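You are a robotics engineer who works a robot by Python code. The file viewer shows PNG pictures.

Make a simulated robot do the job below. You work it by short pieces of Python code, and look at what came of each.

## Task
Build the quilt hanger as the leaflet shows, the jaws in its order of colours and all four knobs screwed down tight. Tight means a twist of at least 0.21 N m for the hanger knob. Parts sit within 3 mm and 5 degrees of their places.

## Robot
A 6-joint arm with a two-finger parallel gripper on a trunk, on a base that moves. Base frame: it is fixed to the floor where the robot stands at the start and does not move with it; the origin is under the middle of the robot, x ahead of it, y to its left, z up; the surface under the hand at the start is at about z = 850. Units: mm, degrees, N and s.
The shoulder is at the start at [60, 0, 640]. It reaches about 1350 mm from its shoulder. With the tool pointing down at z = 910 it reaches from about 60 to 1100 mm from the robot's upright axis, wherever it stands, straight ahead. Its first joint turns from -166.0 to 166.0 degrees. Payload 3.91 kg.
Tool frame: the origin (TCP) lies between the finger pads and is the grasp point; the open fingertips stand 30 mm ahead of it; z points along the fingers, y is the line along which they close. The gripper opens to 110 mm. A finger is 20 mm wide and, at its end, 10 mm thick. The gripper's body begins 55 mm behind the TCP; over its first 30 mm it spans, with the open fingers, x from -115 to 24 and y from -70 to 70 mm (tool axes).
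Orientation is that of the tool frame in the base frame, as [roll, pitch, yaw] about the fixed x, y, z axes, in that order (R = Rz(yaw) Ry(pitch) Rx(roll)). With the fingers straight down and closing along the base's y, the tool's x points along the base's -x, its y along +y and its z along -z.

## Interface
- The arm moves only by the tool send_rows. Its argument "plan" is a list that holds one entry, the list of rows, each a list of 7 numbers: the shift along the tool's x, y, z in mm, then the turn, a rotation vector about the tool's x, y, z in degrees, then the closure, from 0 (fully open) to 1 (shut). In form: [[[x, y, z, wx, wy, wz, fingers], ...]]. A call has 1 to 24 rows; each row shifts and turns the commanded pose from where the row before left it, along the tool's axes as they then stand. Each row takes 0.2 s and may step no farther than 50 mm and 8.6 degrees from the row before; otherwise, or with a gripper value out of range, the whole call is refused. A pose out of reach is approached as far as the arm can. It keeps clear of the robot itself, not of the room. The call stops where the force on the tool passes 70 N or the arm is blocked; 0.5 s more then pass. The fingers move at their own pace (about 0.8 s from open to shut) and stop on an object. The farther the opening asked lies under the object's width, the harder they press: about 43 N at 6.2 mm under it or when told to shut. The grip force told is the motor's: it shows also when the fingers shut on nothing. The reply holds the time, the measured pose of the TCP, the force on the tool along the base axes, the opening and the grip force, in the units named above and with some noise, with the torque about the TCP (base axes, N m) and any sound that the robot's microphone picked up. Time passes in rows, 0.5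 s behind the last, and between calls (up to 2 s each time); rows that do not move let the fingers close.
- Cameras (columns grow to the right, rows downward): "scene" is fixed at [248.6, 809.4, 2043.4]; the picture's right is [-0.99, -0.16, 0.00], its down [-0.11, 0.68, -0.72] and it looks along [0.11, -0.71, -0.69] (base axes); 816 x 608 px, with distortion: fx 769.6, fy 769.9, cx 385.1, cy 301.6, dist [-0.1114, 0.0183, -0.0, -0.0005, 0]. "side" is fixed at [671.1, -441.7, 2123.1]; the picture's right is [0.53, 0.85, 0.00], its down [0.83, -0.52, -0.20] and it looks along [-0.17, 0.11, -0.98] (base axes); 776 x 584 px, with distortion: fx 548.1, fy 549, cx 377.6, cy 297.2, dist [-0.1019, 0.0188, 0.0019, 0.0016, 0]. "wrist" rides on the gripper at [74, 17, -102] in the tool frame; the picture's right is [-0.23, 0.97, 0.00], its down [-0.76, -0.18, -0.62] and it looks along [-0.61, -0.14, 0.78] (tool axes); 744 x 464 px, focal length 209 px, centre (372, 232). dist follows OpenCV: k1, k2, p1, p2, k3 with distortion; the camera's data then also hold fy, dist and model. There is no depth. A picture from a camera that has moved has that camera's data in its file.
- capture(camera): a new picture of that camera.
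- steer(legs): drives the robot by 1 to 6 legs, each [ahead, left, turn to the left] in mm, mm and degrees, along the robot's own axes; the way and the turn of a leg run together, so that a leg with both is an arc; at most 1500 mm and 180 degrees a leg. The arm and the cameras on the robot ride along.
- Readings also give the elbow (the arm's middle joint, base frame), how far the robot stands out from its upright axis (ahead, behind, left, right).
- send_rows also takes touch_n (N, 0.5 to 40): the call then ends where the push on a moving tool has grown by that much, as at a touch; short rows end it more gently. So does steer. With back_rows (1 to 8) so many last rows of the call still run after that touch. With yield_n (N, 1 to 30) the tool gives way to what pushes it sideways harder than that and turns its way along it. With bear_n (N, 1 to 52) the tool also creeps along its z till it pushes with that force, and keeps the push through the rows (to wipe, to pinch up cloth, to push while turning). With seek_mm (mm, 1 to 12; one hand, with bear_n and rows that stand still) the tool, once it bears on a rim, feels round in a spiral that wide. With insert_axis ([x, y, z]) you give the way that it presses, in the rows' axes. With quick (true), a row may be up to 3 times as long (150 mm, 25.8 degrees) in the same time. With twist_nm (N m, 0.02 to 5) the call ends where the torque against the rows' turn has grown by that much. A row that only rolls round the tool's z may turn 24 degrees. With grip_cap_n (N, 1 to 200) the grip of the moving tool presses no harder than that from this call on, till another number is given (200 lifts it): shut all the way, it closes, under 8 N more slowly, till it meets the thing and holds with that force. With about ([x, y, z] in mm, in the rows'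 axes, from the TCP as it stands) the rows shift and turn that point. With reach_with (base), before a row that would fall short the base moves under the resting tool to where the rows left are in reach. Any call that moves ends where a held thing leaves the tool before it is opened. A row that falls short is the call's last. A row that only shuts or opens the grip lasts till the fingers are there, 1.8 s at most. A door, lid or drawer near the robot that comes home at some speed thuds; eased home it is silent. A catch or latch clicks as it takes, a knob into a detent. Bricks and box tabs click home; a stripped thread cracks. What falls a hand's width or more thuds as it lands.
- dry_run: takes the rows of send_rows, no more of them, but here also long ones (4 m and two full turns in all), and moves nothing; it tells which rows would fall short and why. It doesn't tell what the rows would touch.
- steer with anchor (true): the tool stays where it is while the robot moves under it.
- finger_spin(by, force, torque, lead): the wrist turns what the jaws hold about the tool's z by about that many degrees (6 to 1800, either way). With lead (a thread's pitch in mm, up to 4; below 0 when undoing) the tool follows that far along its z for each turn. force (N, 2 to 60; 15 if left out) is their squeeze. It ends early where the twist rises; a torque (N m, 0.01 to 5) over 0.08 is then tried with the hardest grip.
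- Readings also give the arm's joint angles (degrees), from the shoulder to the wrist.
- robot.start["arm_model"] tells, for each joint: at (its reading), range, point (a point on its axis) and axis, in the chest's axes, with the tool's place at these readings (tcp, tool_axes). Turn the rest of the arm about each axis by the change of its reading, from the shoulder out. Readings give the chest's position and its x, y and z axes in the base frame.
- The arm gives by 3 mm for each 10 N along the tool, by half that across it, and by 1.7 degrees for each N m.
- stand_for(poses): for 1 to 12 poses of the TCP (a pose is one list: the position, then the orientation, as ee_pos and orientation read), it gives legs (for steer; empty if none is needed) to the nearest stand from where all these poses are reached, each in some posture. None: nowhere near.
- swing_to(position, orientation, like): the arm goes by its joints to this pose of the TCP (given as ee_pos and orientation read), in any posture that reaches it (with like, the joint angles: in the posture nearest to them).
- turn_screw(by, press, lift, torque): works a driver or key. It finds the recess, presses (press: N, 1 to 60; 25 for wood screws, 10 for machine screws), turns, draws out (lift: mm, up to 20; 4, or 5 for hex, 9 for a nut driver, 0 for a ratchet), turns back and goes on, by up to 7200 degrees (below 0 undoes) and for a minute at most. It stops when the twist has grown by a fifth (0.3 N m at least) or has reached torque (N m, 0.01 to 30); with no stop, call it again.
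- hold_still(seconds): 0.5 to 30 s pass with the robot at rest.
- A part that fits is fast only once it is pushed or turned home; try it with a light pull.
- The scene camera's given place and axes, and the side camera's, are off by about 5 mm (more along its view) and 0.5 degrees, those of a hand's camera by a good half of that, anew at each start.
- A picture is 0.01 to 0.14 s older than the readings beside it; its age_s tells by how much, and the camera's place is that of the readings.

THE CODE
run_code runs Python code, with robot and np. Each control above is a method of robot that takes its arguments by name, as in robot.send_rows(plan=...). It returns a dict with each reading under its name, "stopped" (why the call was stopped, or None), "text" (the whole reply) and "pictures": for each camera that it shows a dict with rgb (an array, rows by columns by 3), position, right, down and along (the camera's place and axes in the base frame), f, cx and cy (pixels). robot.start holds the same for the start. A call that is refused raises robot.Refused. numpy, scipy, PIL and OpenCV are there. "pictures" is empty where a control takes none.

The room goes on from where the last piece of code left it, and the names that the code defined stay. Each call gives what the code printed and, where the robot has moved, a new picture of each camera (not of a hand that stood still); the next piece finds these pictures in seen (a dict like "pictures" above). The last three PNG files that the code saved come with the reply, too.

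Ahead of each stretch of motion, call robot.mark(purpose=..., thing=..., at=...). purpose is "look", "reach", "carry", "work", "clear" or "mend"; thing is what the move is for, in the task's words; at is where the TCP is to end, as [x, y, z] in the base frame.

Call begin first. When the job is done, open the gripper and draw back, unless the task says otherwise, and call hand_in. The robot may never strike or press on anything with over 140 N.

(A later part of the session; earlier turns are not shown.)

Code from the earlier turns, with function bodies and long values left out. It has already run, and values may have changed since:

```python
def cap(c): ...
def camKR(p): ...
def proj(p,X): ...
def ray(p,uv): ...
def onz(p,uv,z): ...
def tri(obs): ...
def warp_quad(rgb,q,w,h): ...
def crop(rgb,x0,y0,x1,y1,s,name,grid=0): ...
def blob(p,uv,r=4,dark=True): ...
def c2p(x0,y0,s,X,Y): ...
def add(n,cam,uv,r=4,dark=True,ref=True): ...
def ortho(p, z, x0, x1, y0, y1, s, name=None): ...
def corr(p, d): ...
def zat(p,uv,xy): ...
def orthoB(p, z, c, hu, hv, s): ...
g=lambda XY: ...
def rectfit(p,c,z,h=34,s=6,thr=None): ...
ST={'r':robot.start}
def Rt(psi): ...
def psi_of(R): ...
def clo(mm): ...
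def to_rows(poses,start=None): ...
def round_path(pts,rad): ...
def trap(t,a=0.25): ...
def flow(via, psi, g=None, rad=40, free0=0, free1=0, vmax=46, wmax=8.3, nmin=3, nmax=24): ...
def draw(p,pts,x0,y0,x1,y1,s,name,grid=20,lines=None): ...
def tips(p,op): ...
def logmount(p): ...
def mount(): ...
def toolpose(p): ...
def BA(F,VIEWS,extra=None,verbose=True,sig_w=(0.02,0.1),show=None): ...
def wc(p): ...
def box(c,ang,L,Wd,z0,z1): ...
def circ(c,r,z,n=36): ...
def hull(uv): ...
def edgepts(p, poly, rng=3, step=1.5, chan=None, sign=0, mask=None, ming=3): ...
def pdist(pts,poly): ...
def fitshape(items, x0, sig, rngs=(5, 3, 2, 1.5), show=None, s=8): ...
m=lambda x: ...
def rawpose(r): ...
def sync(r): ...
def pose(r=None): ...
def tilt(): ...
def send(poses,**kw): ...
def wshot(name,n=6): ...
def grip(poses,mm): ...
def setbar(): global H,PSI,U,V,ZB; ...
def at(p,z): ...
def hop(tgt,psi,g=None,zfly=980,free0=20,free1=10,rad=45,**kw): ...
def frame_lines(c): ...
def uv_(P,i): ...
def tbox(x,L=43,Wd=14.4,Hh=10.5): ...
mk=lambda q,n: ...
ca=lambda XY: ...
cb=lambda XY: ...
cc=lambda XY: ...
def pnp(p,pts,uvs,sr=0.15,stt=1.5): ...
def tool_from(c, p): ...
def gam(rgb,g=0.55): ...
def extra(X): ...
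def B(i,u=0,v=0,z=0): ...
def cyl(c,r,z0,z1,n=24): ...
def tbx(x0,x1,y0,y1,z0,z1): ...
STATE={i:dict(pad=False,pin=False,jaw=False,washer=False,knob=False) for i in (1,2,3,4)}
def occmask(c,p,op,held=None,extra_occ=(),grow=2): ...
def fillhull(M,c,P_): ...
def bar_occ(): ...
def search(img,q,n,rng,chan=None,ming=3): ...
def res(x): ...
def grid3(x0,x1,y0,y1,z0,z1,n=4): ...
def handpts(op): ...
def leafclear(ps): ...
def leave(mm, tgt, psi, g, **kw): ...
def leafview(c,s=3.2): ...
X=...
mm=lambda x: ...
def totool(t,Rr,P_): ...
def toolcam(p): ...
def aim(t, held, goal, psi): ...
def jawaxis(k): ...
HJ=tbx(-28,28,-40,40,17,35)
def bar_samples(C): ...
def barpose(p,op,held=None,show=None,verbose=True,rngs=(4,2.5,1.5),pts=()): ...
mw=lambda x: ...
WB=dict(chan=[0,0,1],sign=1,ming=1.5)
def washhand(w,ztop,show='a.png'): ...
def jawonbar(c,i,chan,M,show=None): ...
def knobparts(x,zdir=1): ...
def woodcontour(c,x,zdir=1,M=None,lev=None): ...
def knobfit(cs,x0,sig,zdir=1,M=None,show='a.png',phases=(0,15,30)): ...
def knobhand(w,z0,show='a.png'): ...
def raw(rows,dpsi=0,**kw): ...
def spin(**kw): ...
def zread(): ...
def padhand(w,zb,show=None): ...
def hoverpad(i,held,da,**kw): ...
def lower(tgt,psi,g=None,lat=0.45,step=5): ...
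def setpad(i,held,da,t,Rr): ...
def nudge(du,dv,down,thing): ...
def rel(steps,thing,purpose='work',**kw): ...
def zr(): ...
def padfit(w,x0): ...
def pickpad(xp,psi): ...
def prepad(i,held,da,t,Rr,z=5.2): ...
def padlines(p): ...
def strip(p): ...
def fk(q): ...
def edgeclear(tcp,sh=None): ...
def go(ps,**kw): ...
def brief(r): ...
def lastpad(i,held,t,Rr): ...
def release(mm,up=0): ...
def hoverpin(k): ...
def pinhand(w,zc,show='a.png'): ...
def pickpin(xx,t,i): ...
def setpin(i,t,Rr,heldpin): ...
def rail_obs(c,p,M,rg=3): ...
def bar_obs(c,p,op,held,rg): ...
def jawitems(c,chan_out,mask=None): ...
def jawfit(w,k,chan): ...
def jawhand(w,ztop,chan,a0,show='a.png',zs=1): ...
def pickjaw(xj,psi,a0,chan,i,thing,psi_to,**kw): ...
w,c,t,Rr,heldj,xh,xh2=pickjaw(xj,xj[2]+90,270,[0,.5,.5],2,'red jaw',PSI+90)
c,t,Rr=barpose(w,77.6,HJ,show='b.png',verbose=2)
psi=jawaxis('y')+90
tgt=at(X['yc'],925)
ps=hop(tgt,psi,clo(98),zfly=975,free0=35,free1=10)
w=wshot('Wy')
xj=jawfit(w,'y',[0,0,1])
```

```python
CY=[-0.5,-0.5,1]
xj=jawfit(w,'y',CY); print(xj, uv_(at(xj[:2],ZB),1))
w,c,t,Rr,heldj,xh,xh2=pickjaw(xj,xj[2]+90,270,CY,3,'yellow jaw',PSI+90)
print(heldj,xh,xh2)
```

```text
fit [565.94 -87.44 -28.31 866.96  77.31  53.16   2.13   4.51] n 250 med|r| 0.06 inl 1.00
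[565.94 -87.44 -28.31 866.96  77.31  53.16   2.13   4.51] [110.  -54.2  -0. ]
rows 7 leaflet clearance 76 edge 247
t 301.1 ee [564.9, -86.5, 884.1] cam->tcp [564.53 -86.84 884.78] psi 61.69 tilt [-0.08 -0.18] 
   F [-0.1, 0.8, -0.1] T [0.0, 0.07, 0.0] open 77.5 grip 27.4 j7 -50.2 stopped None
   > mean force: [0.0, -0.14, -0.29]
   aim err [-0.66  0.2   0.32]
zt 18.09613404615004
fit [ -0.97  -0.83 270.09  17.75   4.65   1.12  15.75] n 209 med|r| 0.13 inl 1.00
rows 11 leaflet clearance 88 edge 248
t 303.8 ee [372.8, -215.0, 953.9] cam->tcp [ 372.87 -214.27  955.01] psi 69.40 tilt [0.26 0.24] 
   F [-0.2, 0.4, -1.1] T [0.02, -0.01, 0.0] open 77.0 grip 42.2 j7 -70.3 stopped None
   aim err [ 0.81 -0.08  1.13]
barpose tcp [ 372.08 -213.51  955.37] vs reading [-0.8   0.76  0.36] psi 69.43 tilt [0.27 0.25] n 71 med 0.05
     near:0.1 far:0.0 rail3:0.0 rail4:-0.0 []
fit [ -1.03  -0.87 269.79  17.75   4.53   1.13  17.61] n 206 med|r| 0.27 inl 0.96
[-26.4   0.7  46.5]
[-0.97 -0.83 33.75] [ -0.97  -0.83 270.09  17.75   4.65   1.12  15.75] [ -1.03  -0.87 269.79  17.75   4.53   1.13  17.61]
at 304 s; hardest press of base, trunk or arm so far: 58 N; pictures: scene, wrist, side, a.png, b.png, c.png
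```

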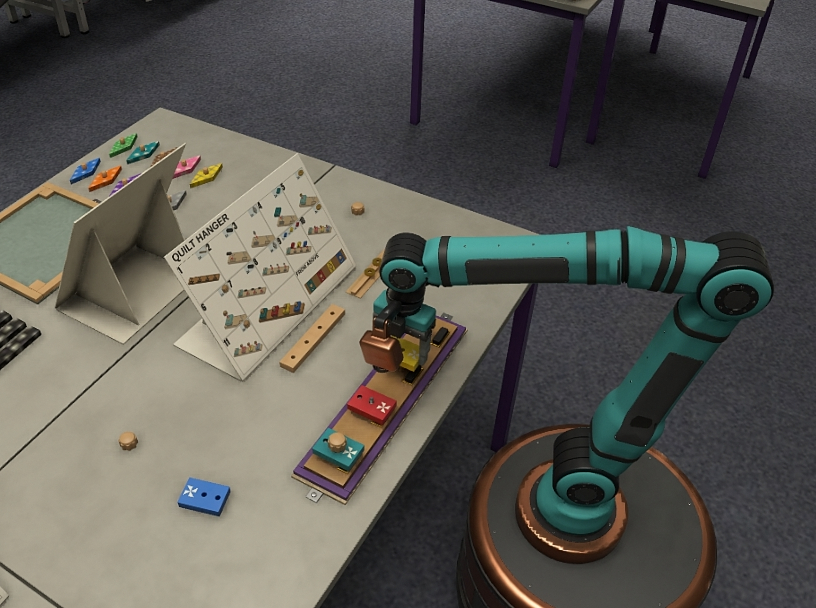

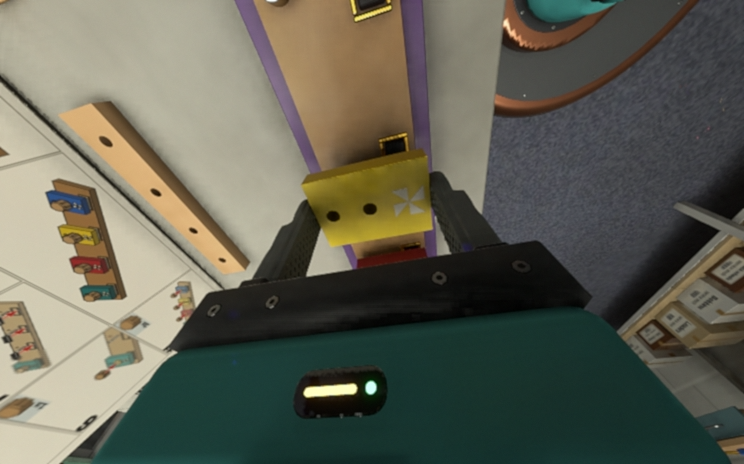

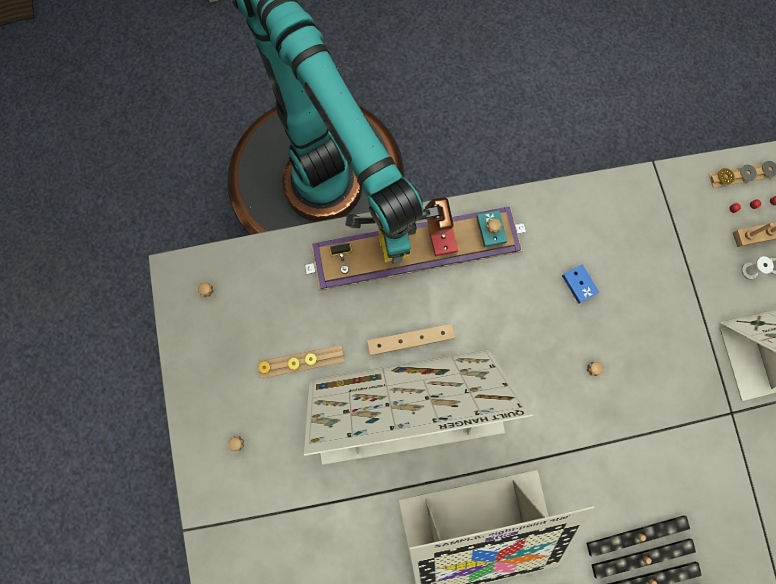

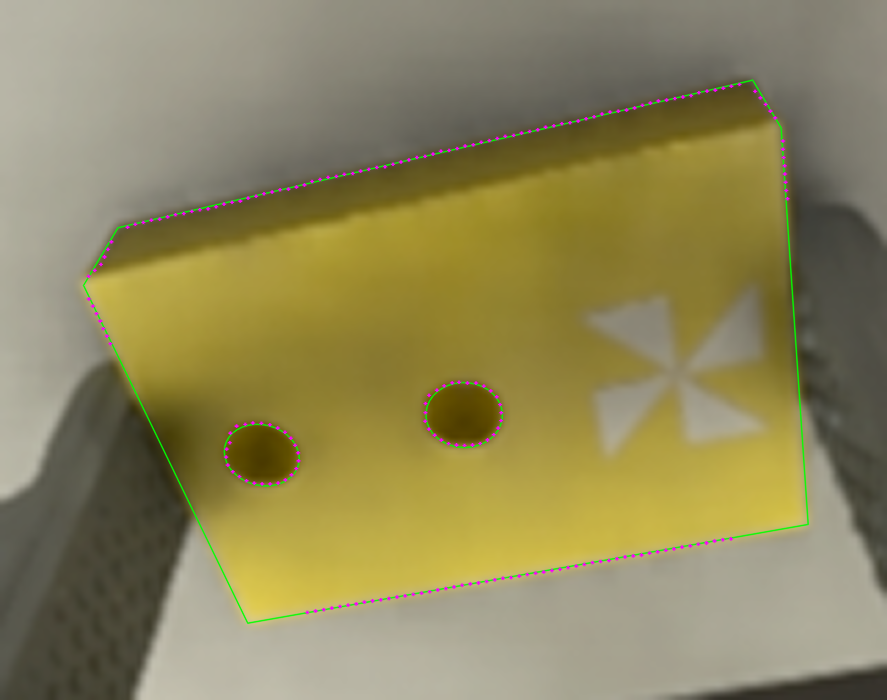

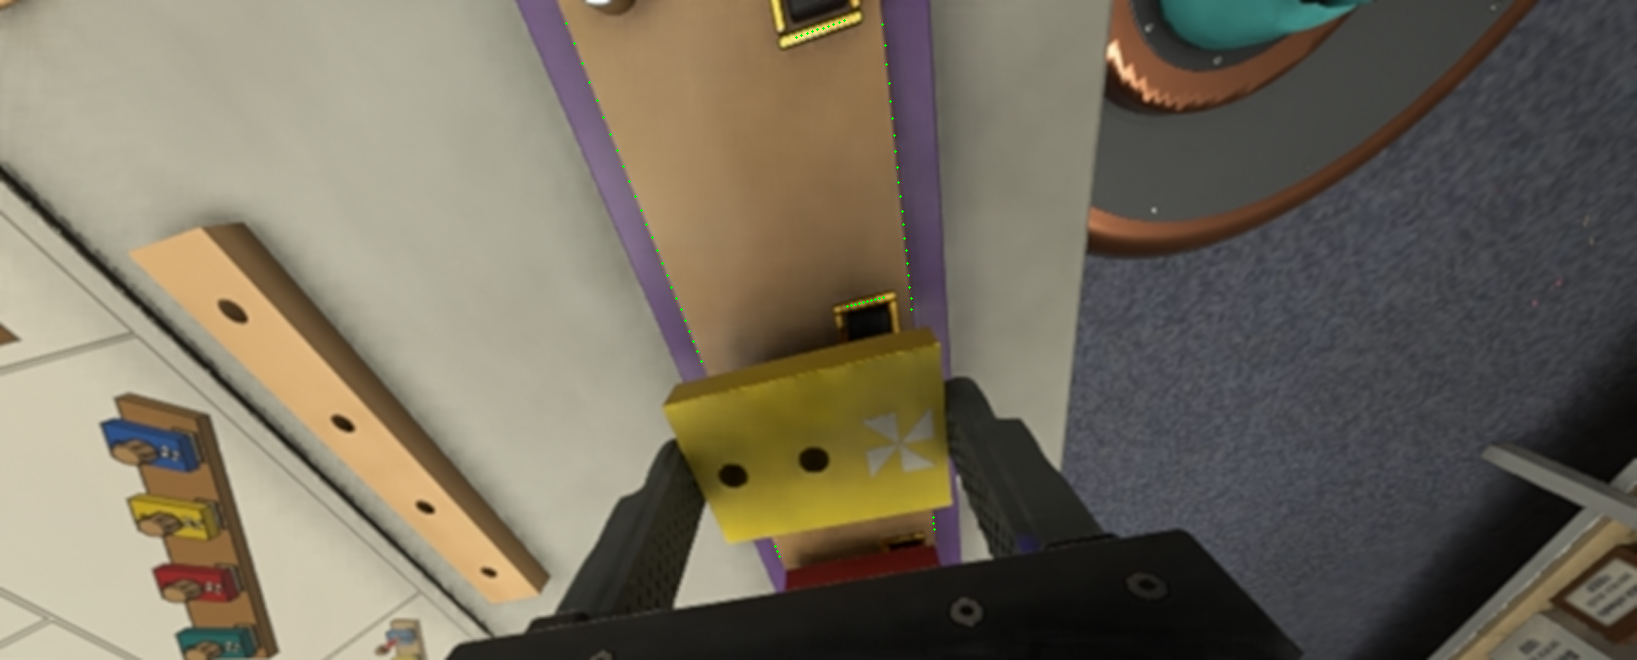

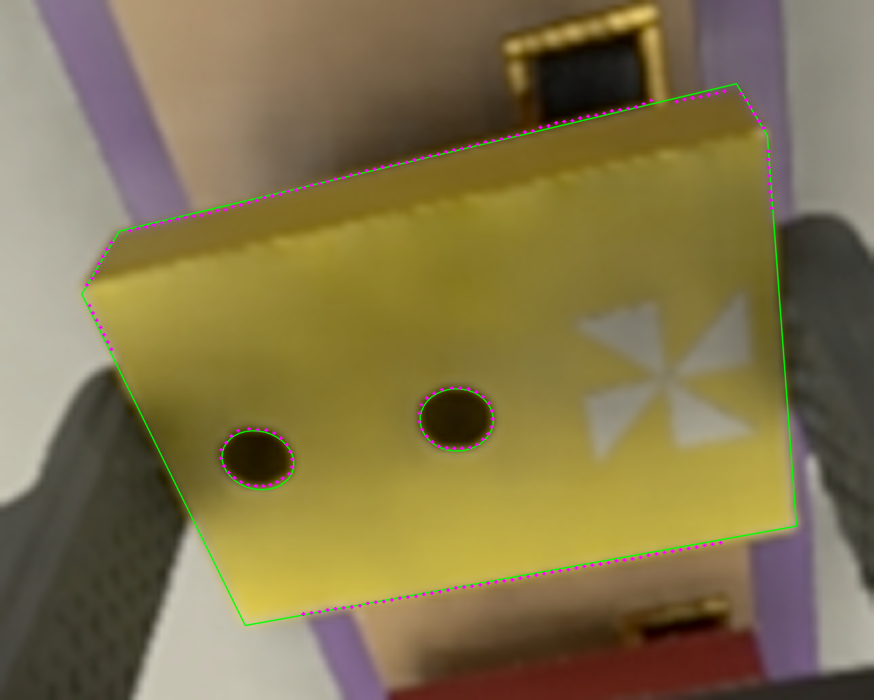

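```python
psi=ST['psi']+(PSI+90+0.1-psi_of(Rr))
tgt=aim(t,heldj,B(3,-26,0,11),psi)
ps=lower(tgt-[0,0,2.5],psi,lat=0.15,step=3)
robot.mark(purpose='carry',thing='yellow jaw',at=tgt.tolist())
r=go(ps,touch_n=7)
w=wshot('Wtmp'); ST['rails']=True
c,t,Rr=barpose(w,77.6,HJ,show='b.png',verbose=2); ST['rails']=False
print(uv_(t+Rr@heldj,3))
```

```text
rows 13 leaflet clearance 219 edge 313
t 307.2 ee [372.3, -214.7, 919.6] cam->tcp [ 372.42 -214.85  920.66] psi 69.33 tilt [-0.27  0.2 ] 
   F [0.8, -0.6, 1.7] T [0.0, -0.08, 0.04] open 77.0 grip 42.1 j7 -70.1 stopped stopped in row 13: the force on the tool changed by as much as was asked; the commanded pose now lies on the row's line, as far along as the tool got
   > stopped in row 13: the force on the tool changed by as much as was asked; the commanded pose now lies on the row's line, as far along as the tool got
   aim err [-0.43  0.09  3.64]
barpose tcp [ 372.31 -214.87  921.16] vs reading [-0.11 -0.02  0.5 ] psi 69.37 tilt [-0.27  0.2 ] n 45 med 0.13
     near:0.1 far:0.1 []
[-25.6  -0.7  12.3]
at 307 s; hardest press of base, trunk or arm so far: 58 N; pictures: scene, wrist, side, b.png
```

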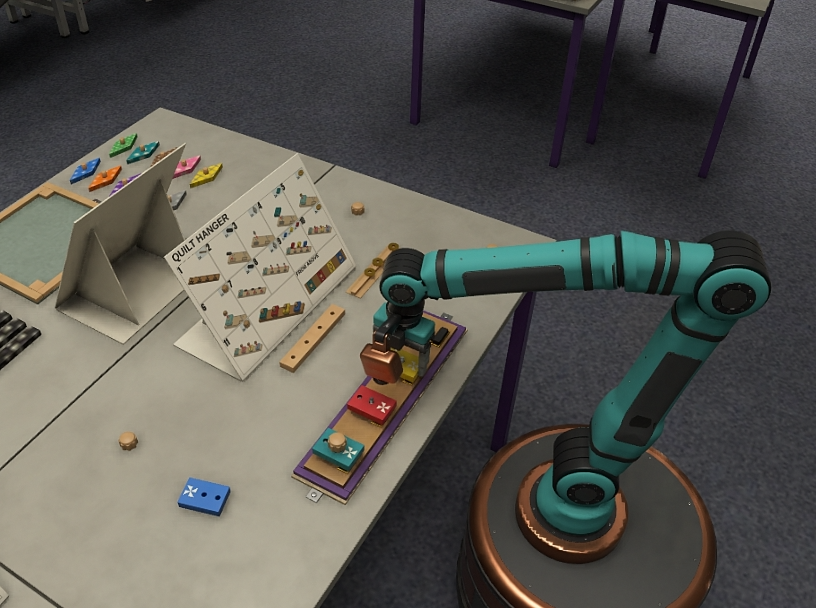

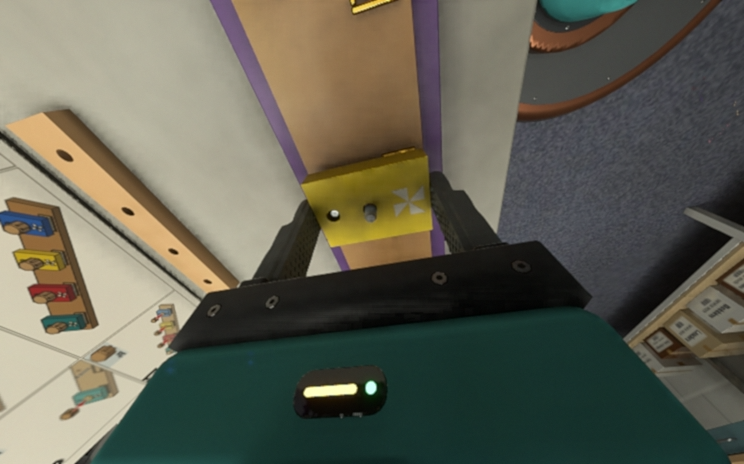

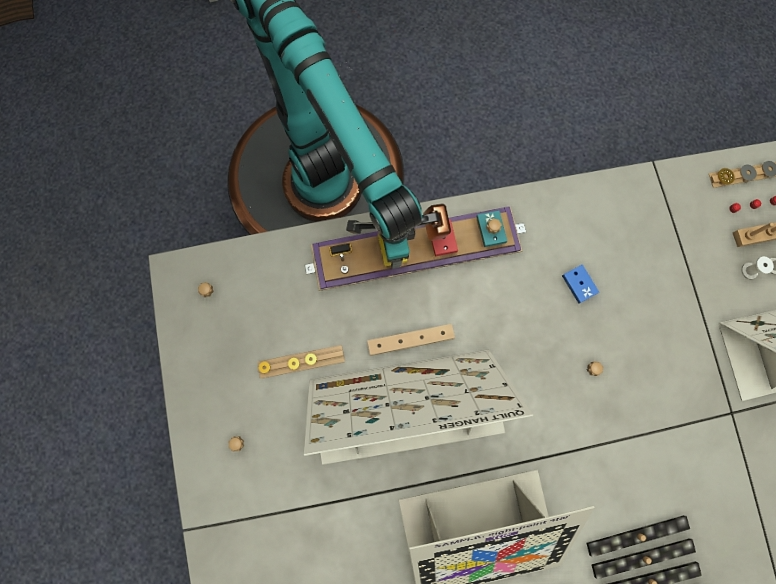

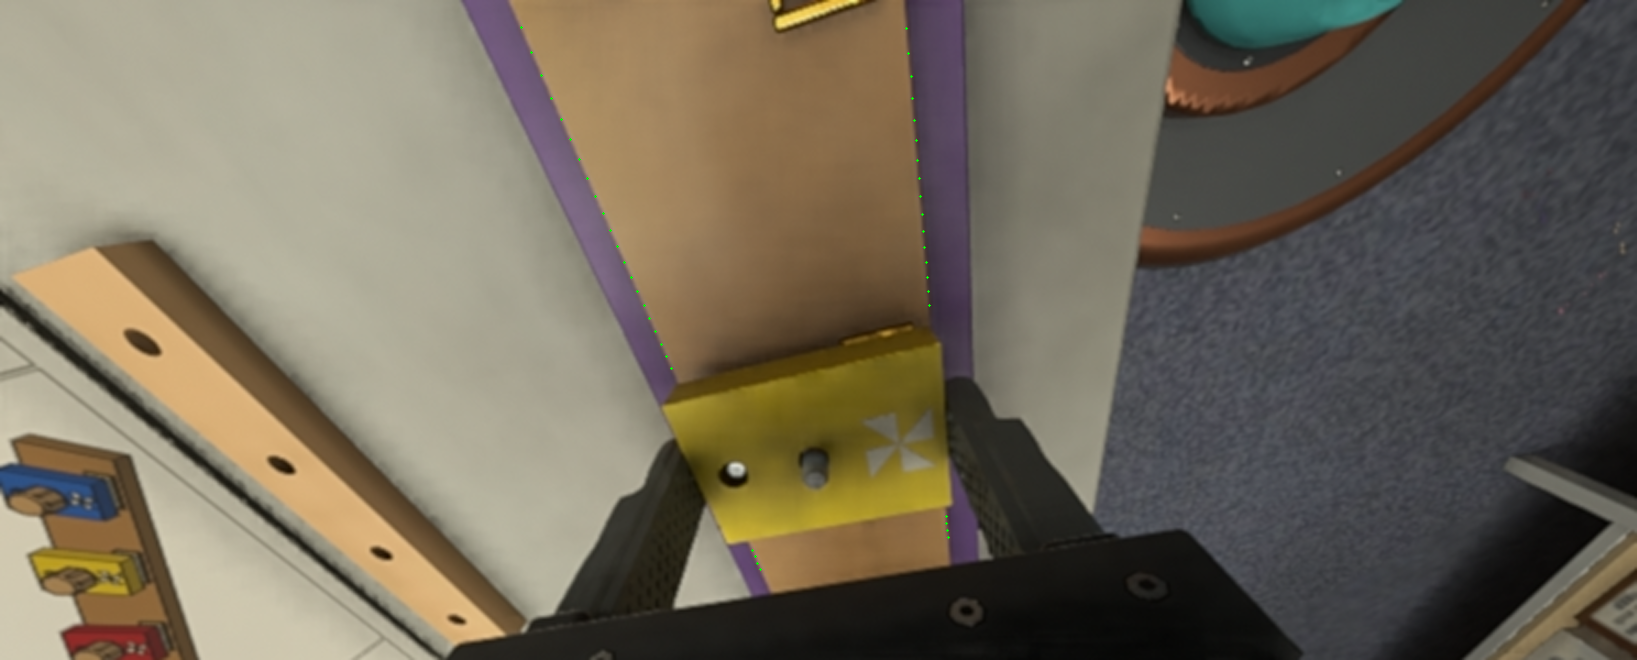

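```python
robot.mark(purpose='clear',thing='yellow jaw',at=pose()[0].tolist())
r=release(88); STATE[3]['jaw']=True
psi=jawaxis('b')-90
tgt=at(X['bc'],925)
ps=hop(tgt,psi,clo(98),zfly=982,free0=35,free1=10)
robot.mark(purpose='reach',thing='blue jaw',at=at(X['bc'],884.5).tolist())
r=go(ps)
CB=[1,0,-1]
w=wshot('Wb'); xj=jawfit(w,'b',CB); print(xj)
```

```text
t 307.8 ee [374.9, -214.8, 918.4] cam->tcp [ 371.77 -213.75  920.4 ] psi 69.40 tilt [-0.28  0.26] 
   F [0.3, -0.3, 0.0] T [0.03, -0.03, 0.04] open 88.2 grip 0.0 j7 -70.0 stopped None
   > mean force: [0.19, 0.27, 0.33]
   aim err [-0.65  1.1  -0.26]
rows 15 leaflet clearance 169 edge 200
t 311.8 ee [676.3, 127.0, 925.8] cam->tcp [676.15 128.05 927.17] psi 86.27 tilt [ 0.05 -0.29] 
   F [-0.3, 1.0, 0.3] T [0.01, -0.01, 0.0] open 97.4 grip 0.0 j7 -61.0 stopped None
   aim err [-0.09 -0.4   2.17]
fit [675.98 127.86 175.81 867.24  77.65  53.53   1.57   4.54] n 247 med|r| 0.06 inl 1.00
[675.98 127.86 175.81 867.24  77.65  53.53   1.57   4.54]
at 312 s; hardest press of base, trunk or arm so far: 58 N; pictures: scene, wrist, side, a.png
```

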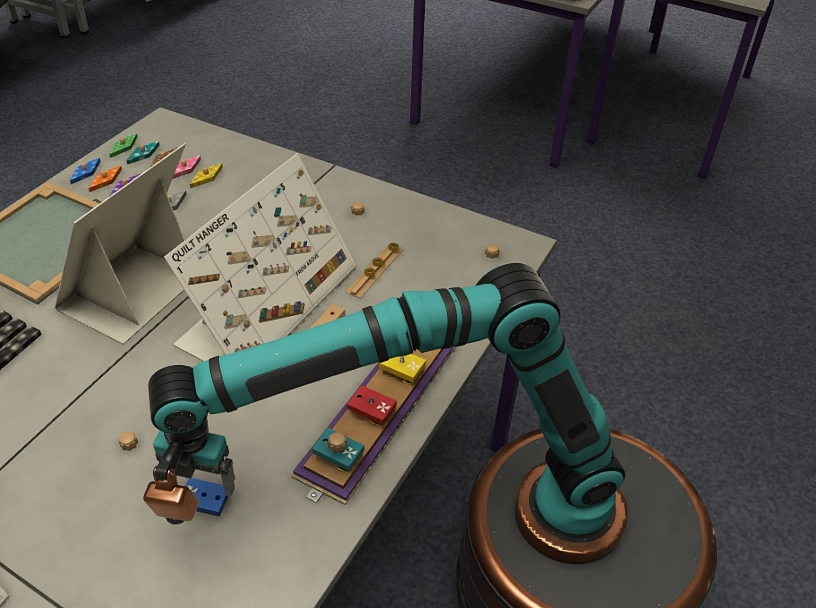

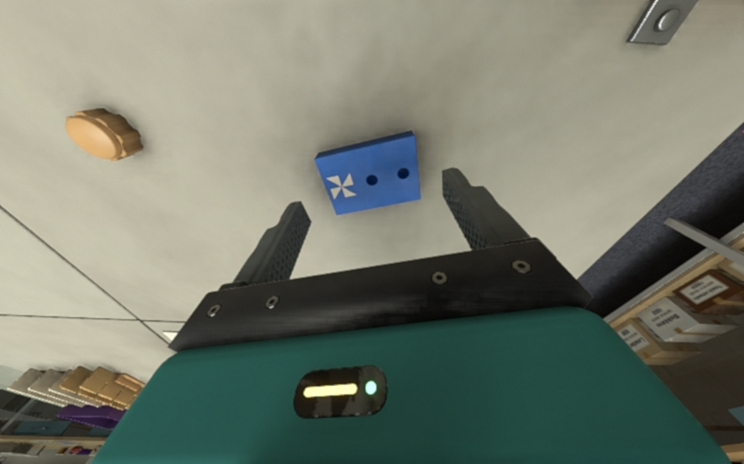

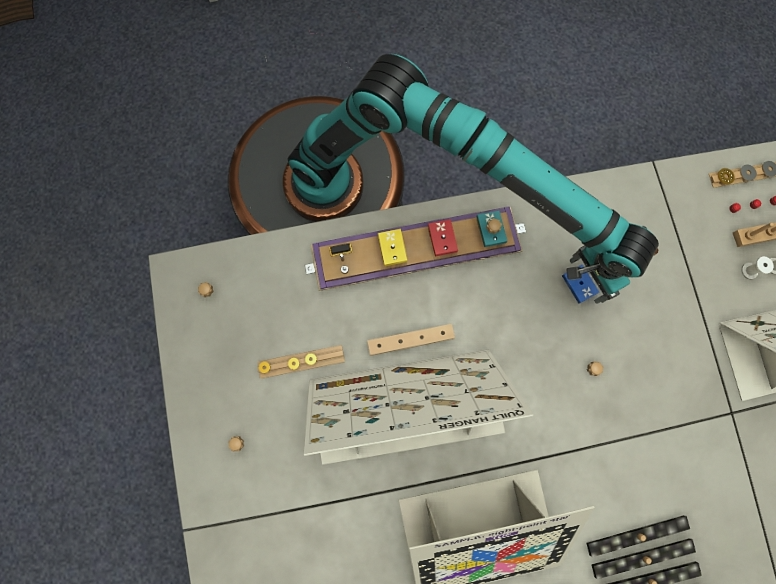

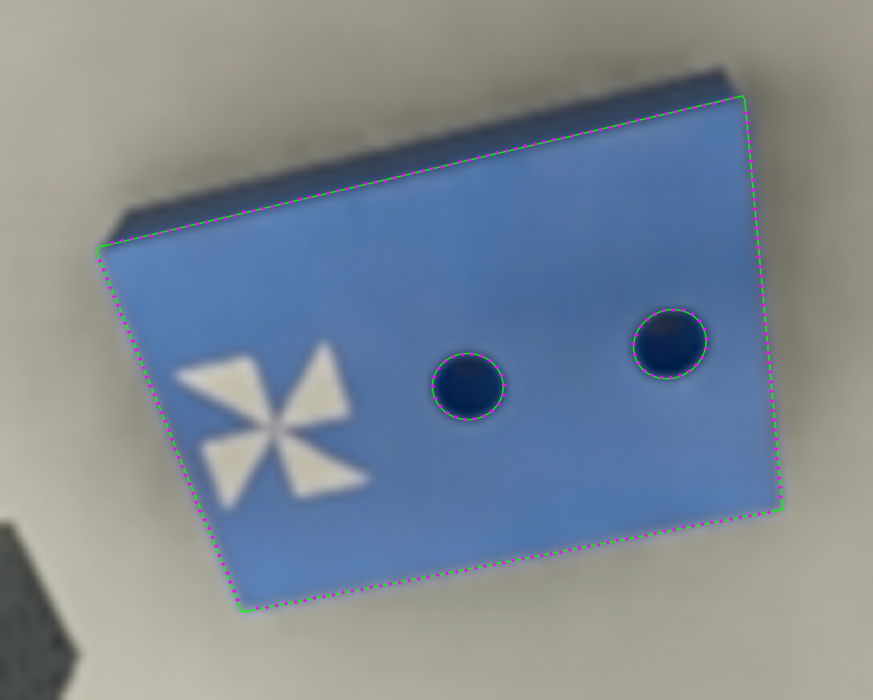

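```python
Wb=w
CB=[1,0,0]
w,c,t,Rr,heldj,xh,xh2=pickjaw(xj,xj[2]-90,90,CB,4,'blue jaw',PSI-90,wmax=13,free1=20)
print(heldj,xh,xh2)
```

```text
rows 7 leaflet clearance 201 edge 196
t 313.8 ee [677.9, 127.0, 882.8] cam->tcp [677.07 127.06 883.9 ] psi 85.70 tilt [-0.11 -0.33] 
   F [0.4, 0.2, -0.5] T [0.01, 0.01, 0.01] open 77.7 grip 26.4 j7 -60.4 stopped None
   > mean force: [0.36, -0.01, -0.17]
   aim err [ 0.24 -0.73 -0.84]
zt 17.549376906400312
fit [-0.17  1.17 89.82 16.72  4.65  0.76 15.89] n 210 med|r| 0.06 inl 0.98
rows 21 leaflet clearance 139 edge 197
t 319.1 ee [330.1, -325.2, 952.7] cam->tcp [ 329.77 -325.14  952.85] psi -110.83 tilt [0.36 0.18] 
   F [0.2, -0.7, -0.6] T [-0.02, -0.04, -0.01] open 77.1 grip 42.2 j7 93.2 stopped None
   aim err [-0.26  0.22 -0.  ]
barpose tcp [ 329.01 -324.87  953.59] vs reading [-0.76  0.27  0.74] psi -110.83 tilt [0.36 0.2 ] n 48 med 0.07
     near:0.2 far:0.1 rail4:0.0 []
fit [-0.04  1.17 89.9  16.72  4.53  0.71 15.77] n 199 med|r| 0.08 inl 0.95
[-27.3   0.3  45.7]
[-0.17  1.17 32.72] [-0.17  1.17 89.82 16.72  4.65  0.76 15.89] [-0.04  1.17 89.9  16.72  4.53  0.71 15.77]
at 319 s; hardest press of base, trunk or arm so far: 58 N; pictures: scene, wrist, side, a.png, b.png, c.png
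```

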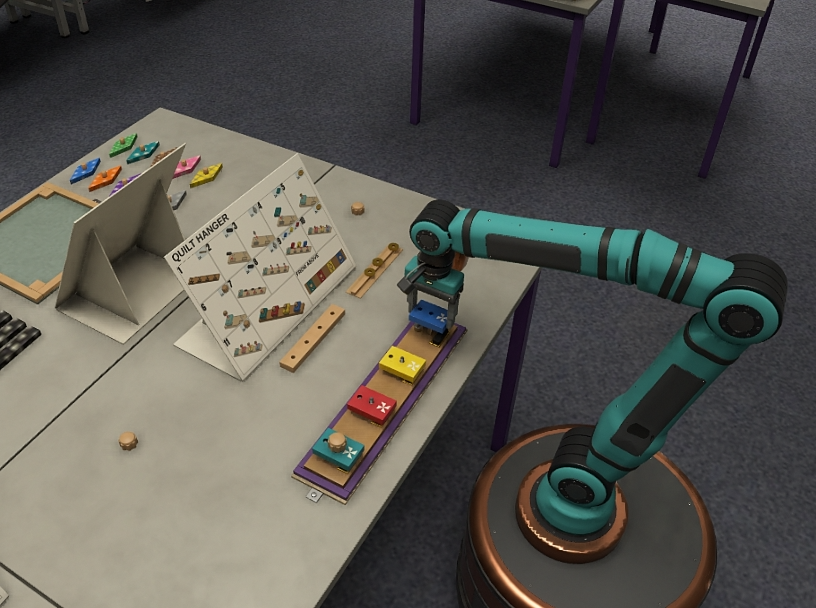

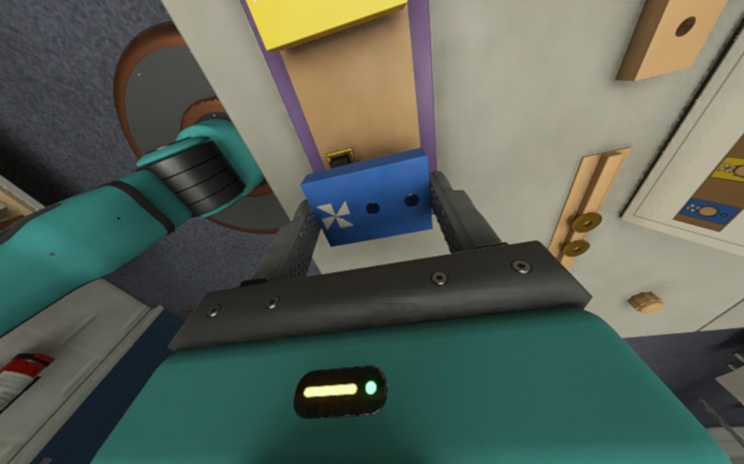

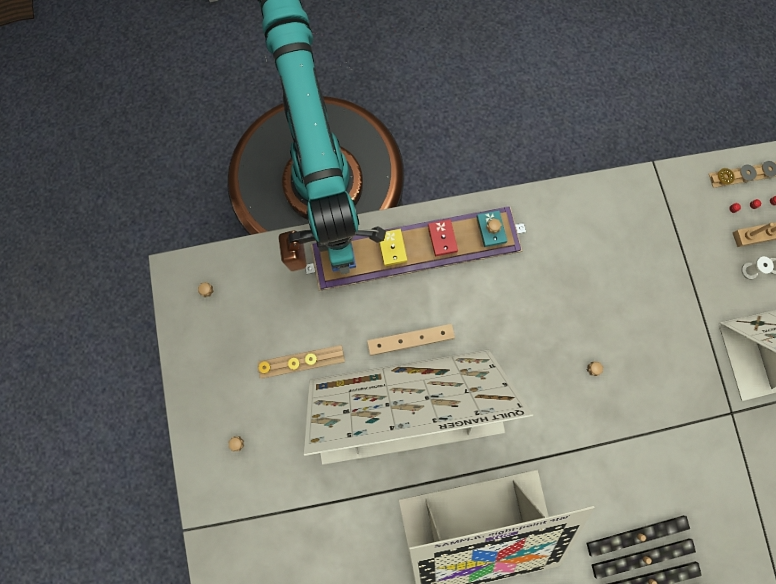

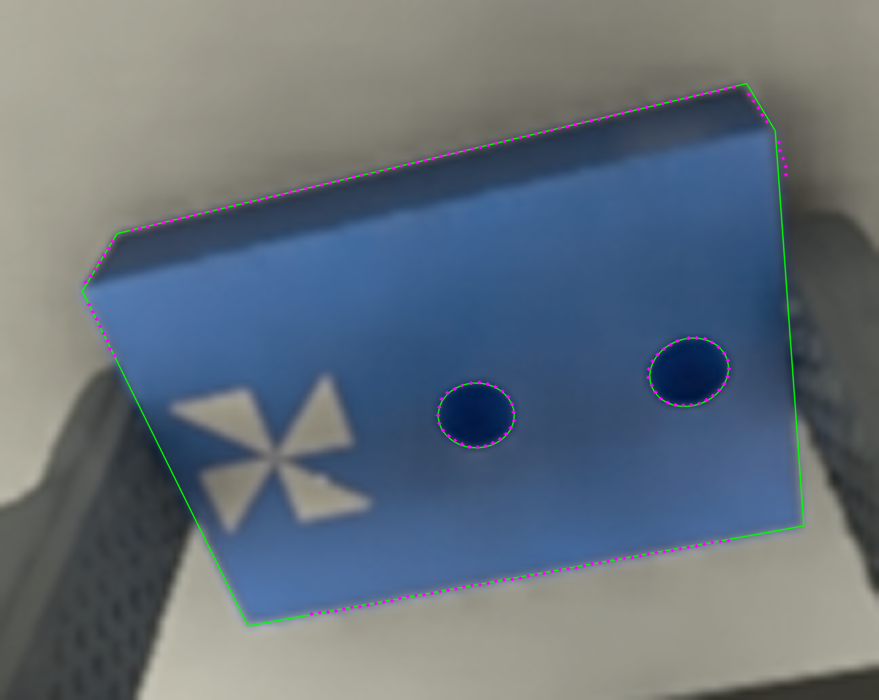

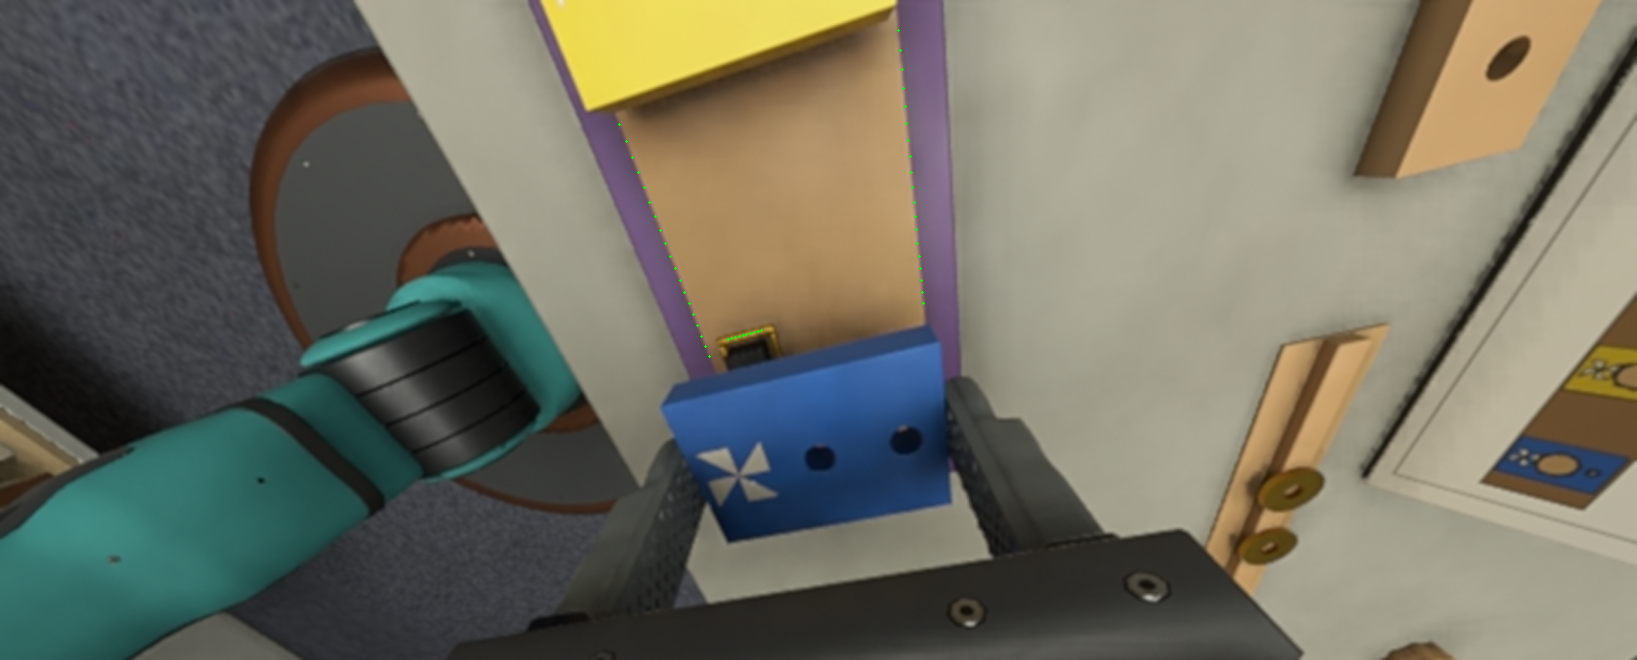

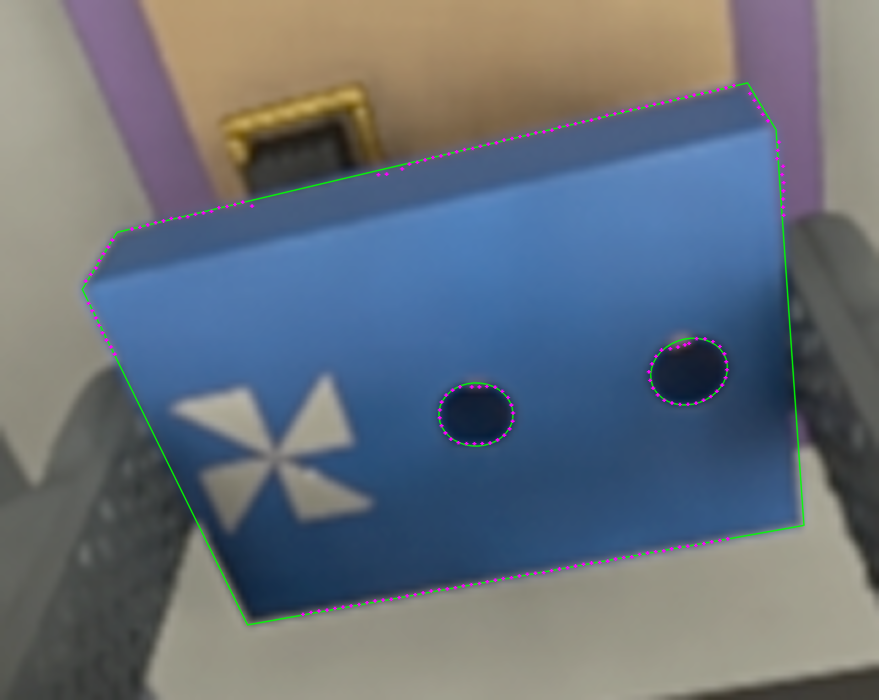

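```python
psi=ST['psi']+(PSI-90-0.15-psi_of(Rr))
tgt=aim(t,heldj,B(4,-26,0,11),psi)
ps=lower(tgt-[0,0,2.5],psi,lat=0.15,step=3)
robot.mark(purpose='carry',thing='blue jaw',at=tgt.tolist())
r=go(ps,touch_n=7)
w=wshot('Wtmp'); ST['rails']=True
c,t,Rr=barpose(w,77.6,HJ,show='b.png',verbose=2); ST['rails']=False
print(uv_(t+Rr@heldj,4))
```

```text
rows 13 leaflet clearance 216 edge 320
t 322.4 ee [332.1, -326.1, 918.9] cam->tcp [ 330.8  -325.48  919.15] psi -110.86 tilt [-0.07  0.1 ] 
   F [-0.3, 0.0, 0.0] T [0.07, -0.02, -0.03] open 77.1 grip 42.4 j7 93.5 stopped stopped in row 13: the force on the tool changed by as much as was asked; the commanded pose now lies on the row's line, as far along as the tool got
   > stopped in row 13: the force on the tool changed by as much as was asked; the commanded pose now lies on the row's line, as far along as the tool got
   aim err [0.01 0.15 3.54]
barpose tcp [ 329.61 -326.67  920.63] vs reading [-1.19 -1.19  1.48] psi -110.86 tilt [-0.06  0.11] n 33 med 0.06
     near:0.0 far:0.0 []
[-26.   -1.4  12.8]
at 322 s; hardest press of base, trunk or arm so far: 58 N; pictures: scene, wrist, side, b.png
```

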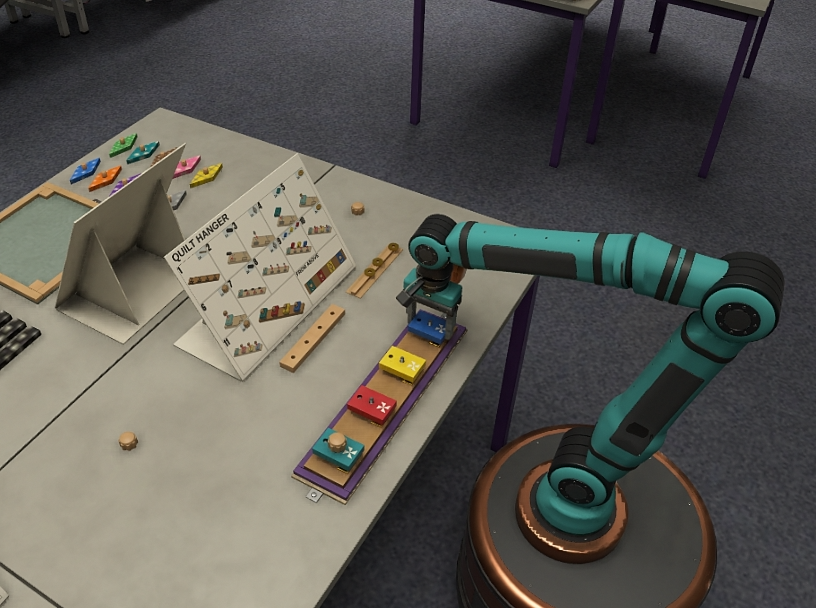

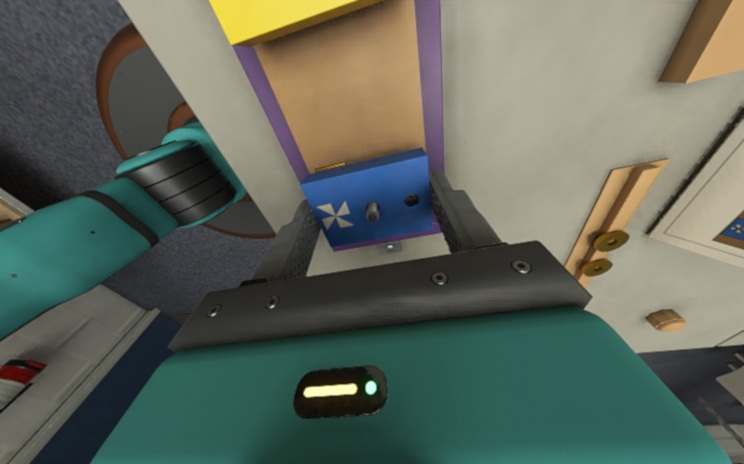

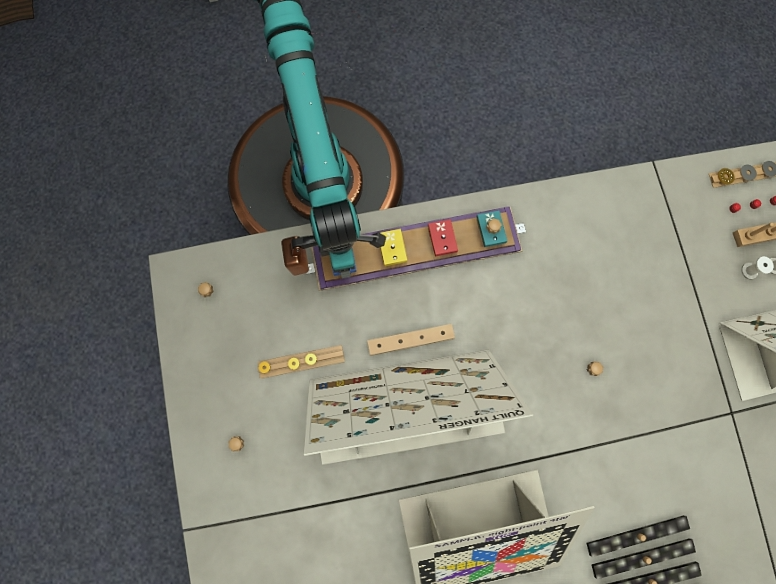

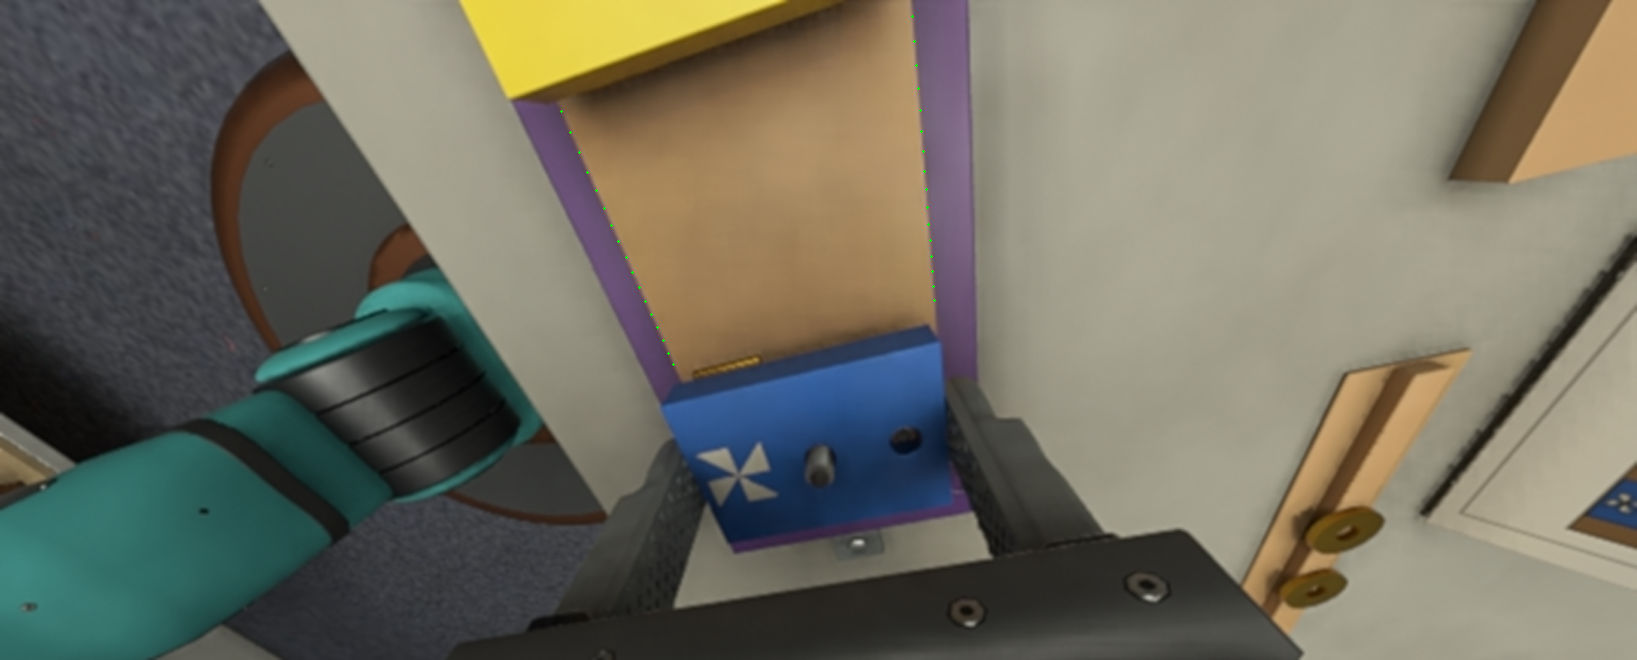

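```python
print(WB)
robot.mark(purpose='clear',thing='blue jaw',at=pose()[0].tolist())
r=release(88); STATE[4]['jaw']=True
ps=hop(at(X['w2'],922),PSI-90,clo(42),zfly=972,free0=35,free1=20)
robot.mark(purpose='reach',thing='washer',at=at(X['w2'],891).tolist())
r=go(ps)
w=wshot('Ww2'); c=wc(w)
xw=fitshape([(c,mw,WB)],[*X['w2'][:2],866.3+pose()[0][2]-zr(),12.9,3],[3,3,0.05,1,0.2],show='a.png'); print(xw)
```

```text
{'chan': [0, 0, 1], 'sign': 1, 'ming': 1.5}
t 323.0 ee [330.8, -324.8, 919.3] cam->tcp [ 330.64 -324.98  920.17] psi -110.86 tilt [-0.06  0.14] 
   F [-0.3, -0.2, 0.3] T [-0.01, 0.01, 0.03] open 88.2 grip 0.0 j7 93.6 stopped None
   > mean force: [0.44, -0.06, 0.18]
   aim err [-0.16  0.5   1.02]
rows 10 leaflet clearance 32 edge 248
t 325.6 ee [491.9, -510.4, 919.1] cam->tcp [ 491.66 -510.28  920.04] psi -110.81 tilt [ 0.07 -0.12] 
   F [0.8, -0.5, -0.2] T [0.01, 0.04, -0.03] open 42.3 grip 0.0 j7 81.1 stopped None
   aim err [-0.03 -1.05 -1.96]
fit [ 492.39 -508.75  866.32   12.89    3.09] n 67 med|r| 0.09 inl 1.00
[ 492.39 -508.75  866.32   12.89    3.09]
at 326 s; hardest press of base, trunk or arm so far: 58 N; pictures: scene, wrist, side, a.png
```

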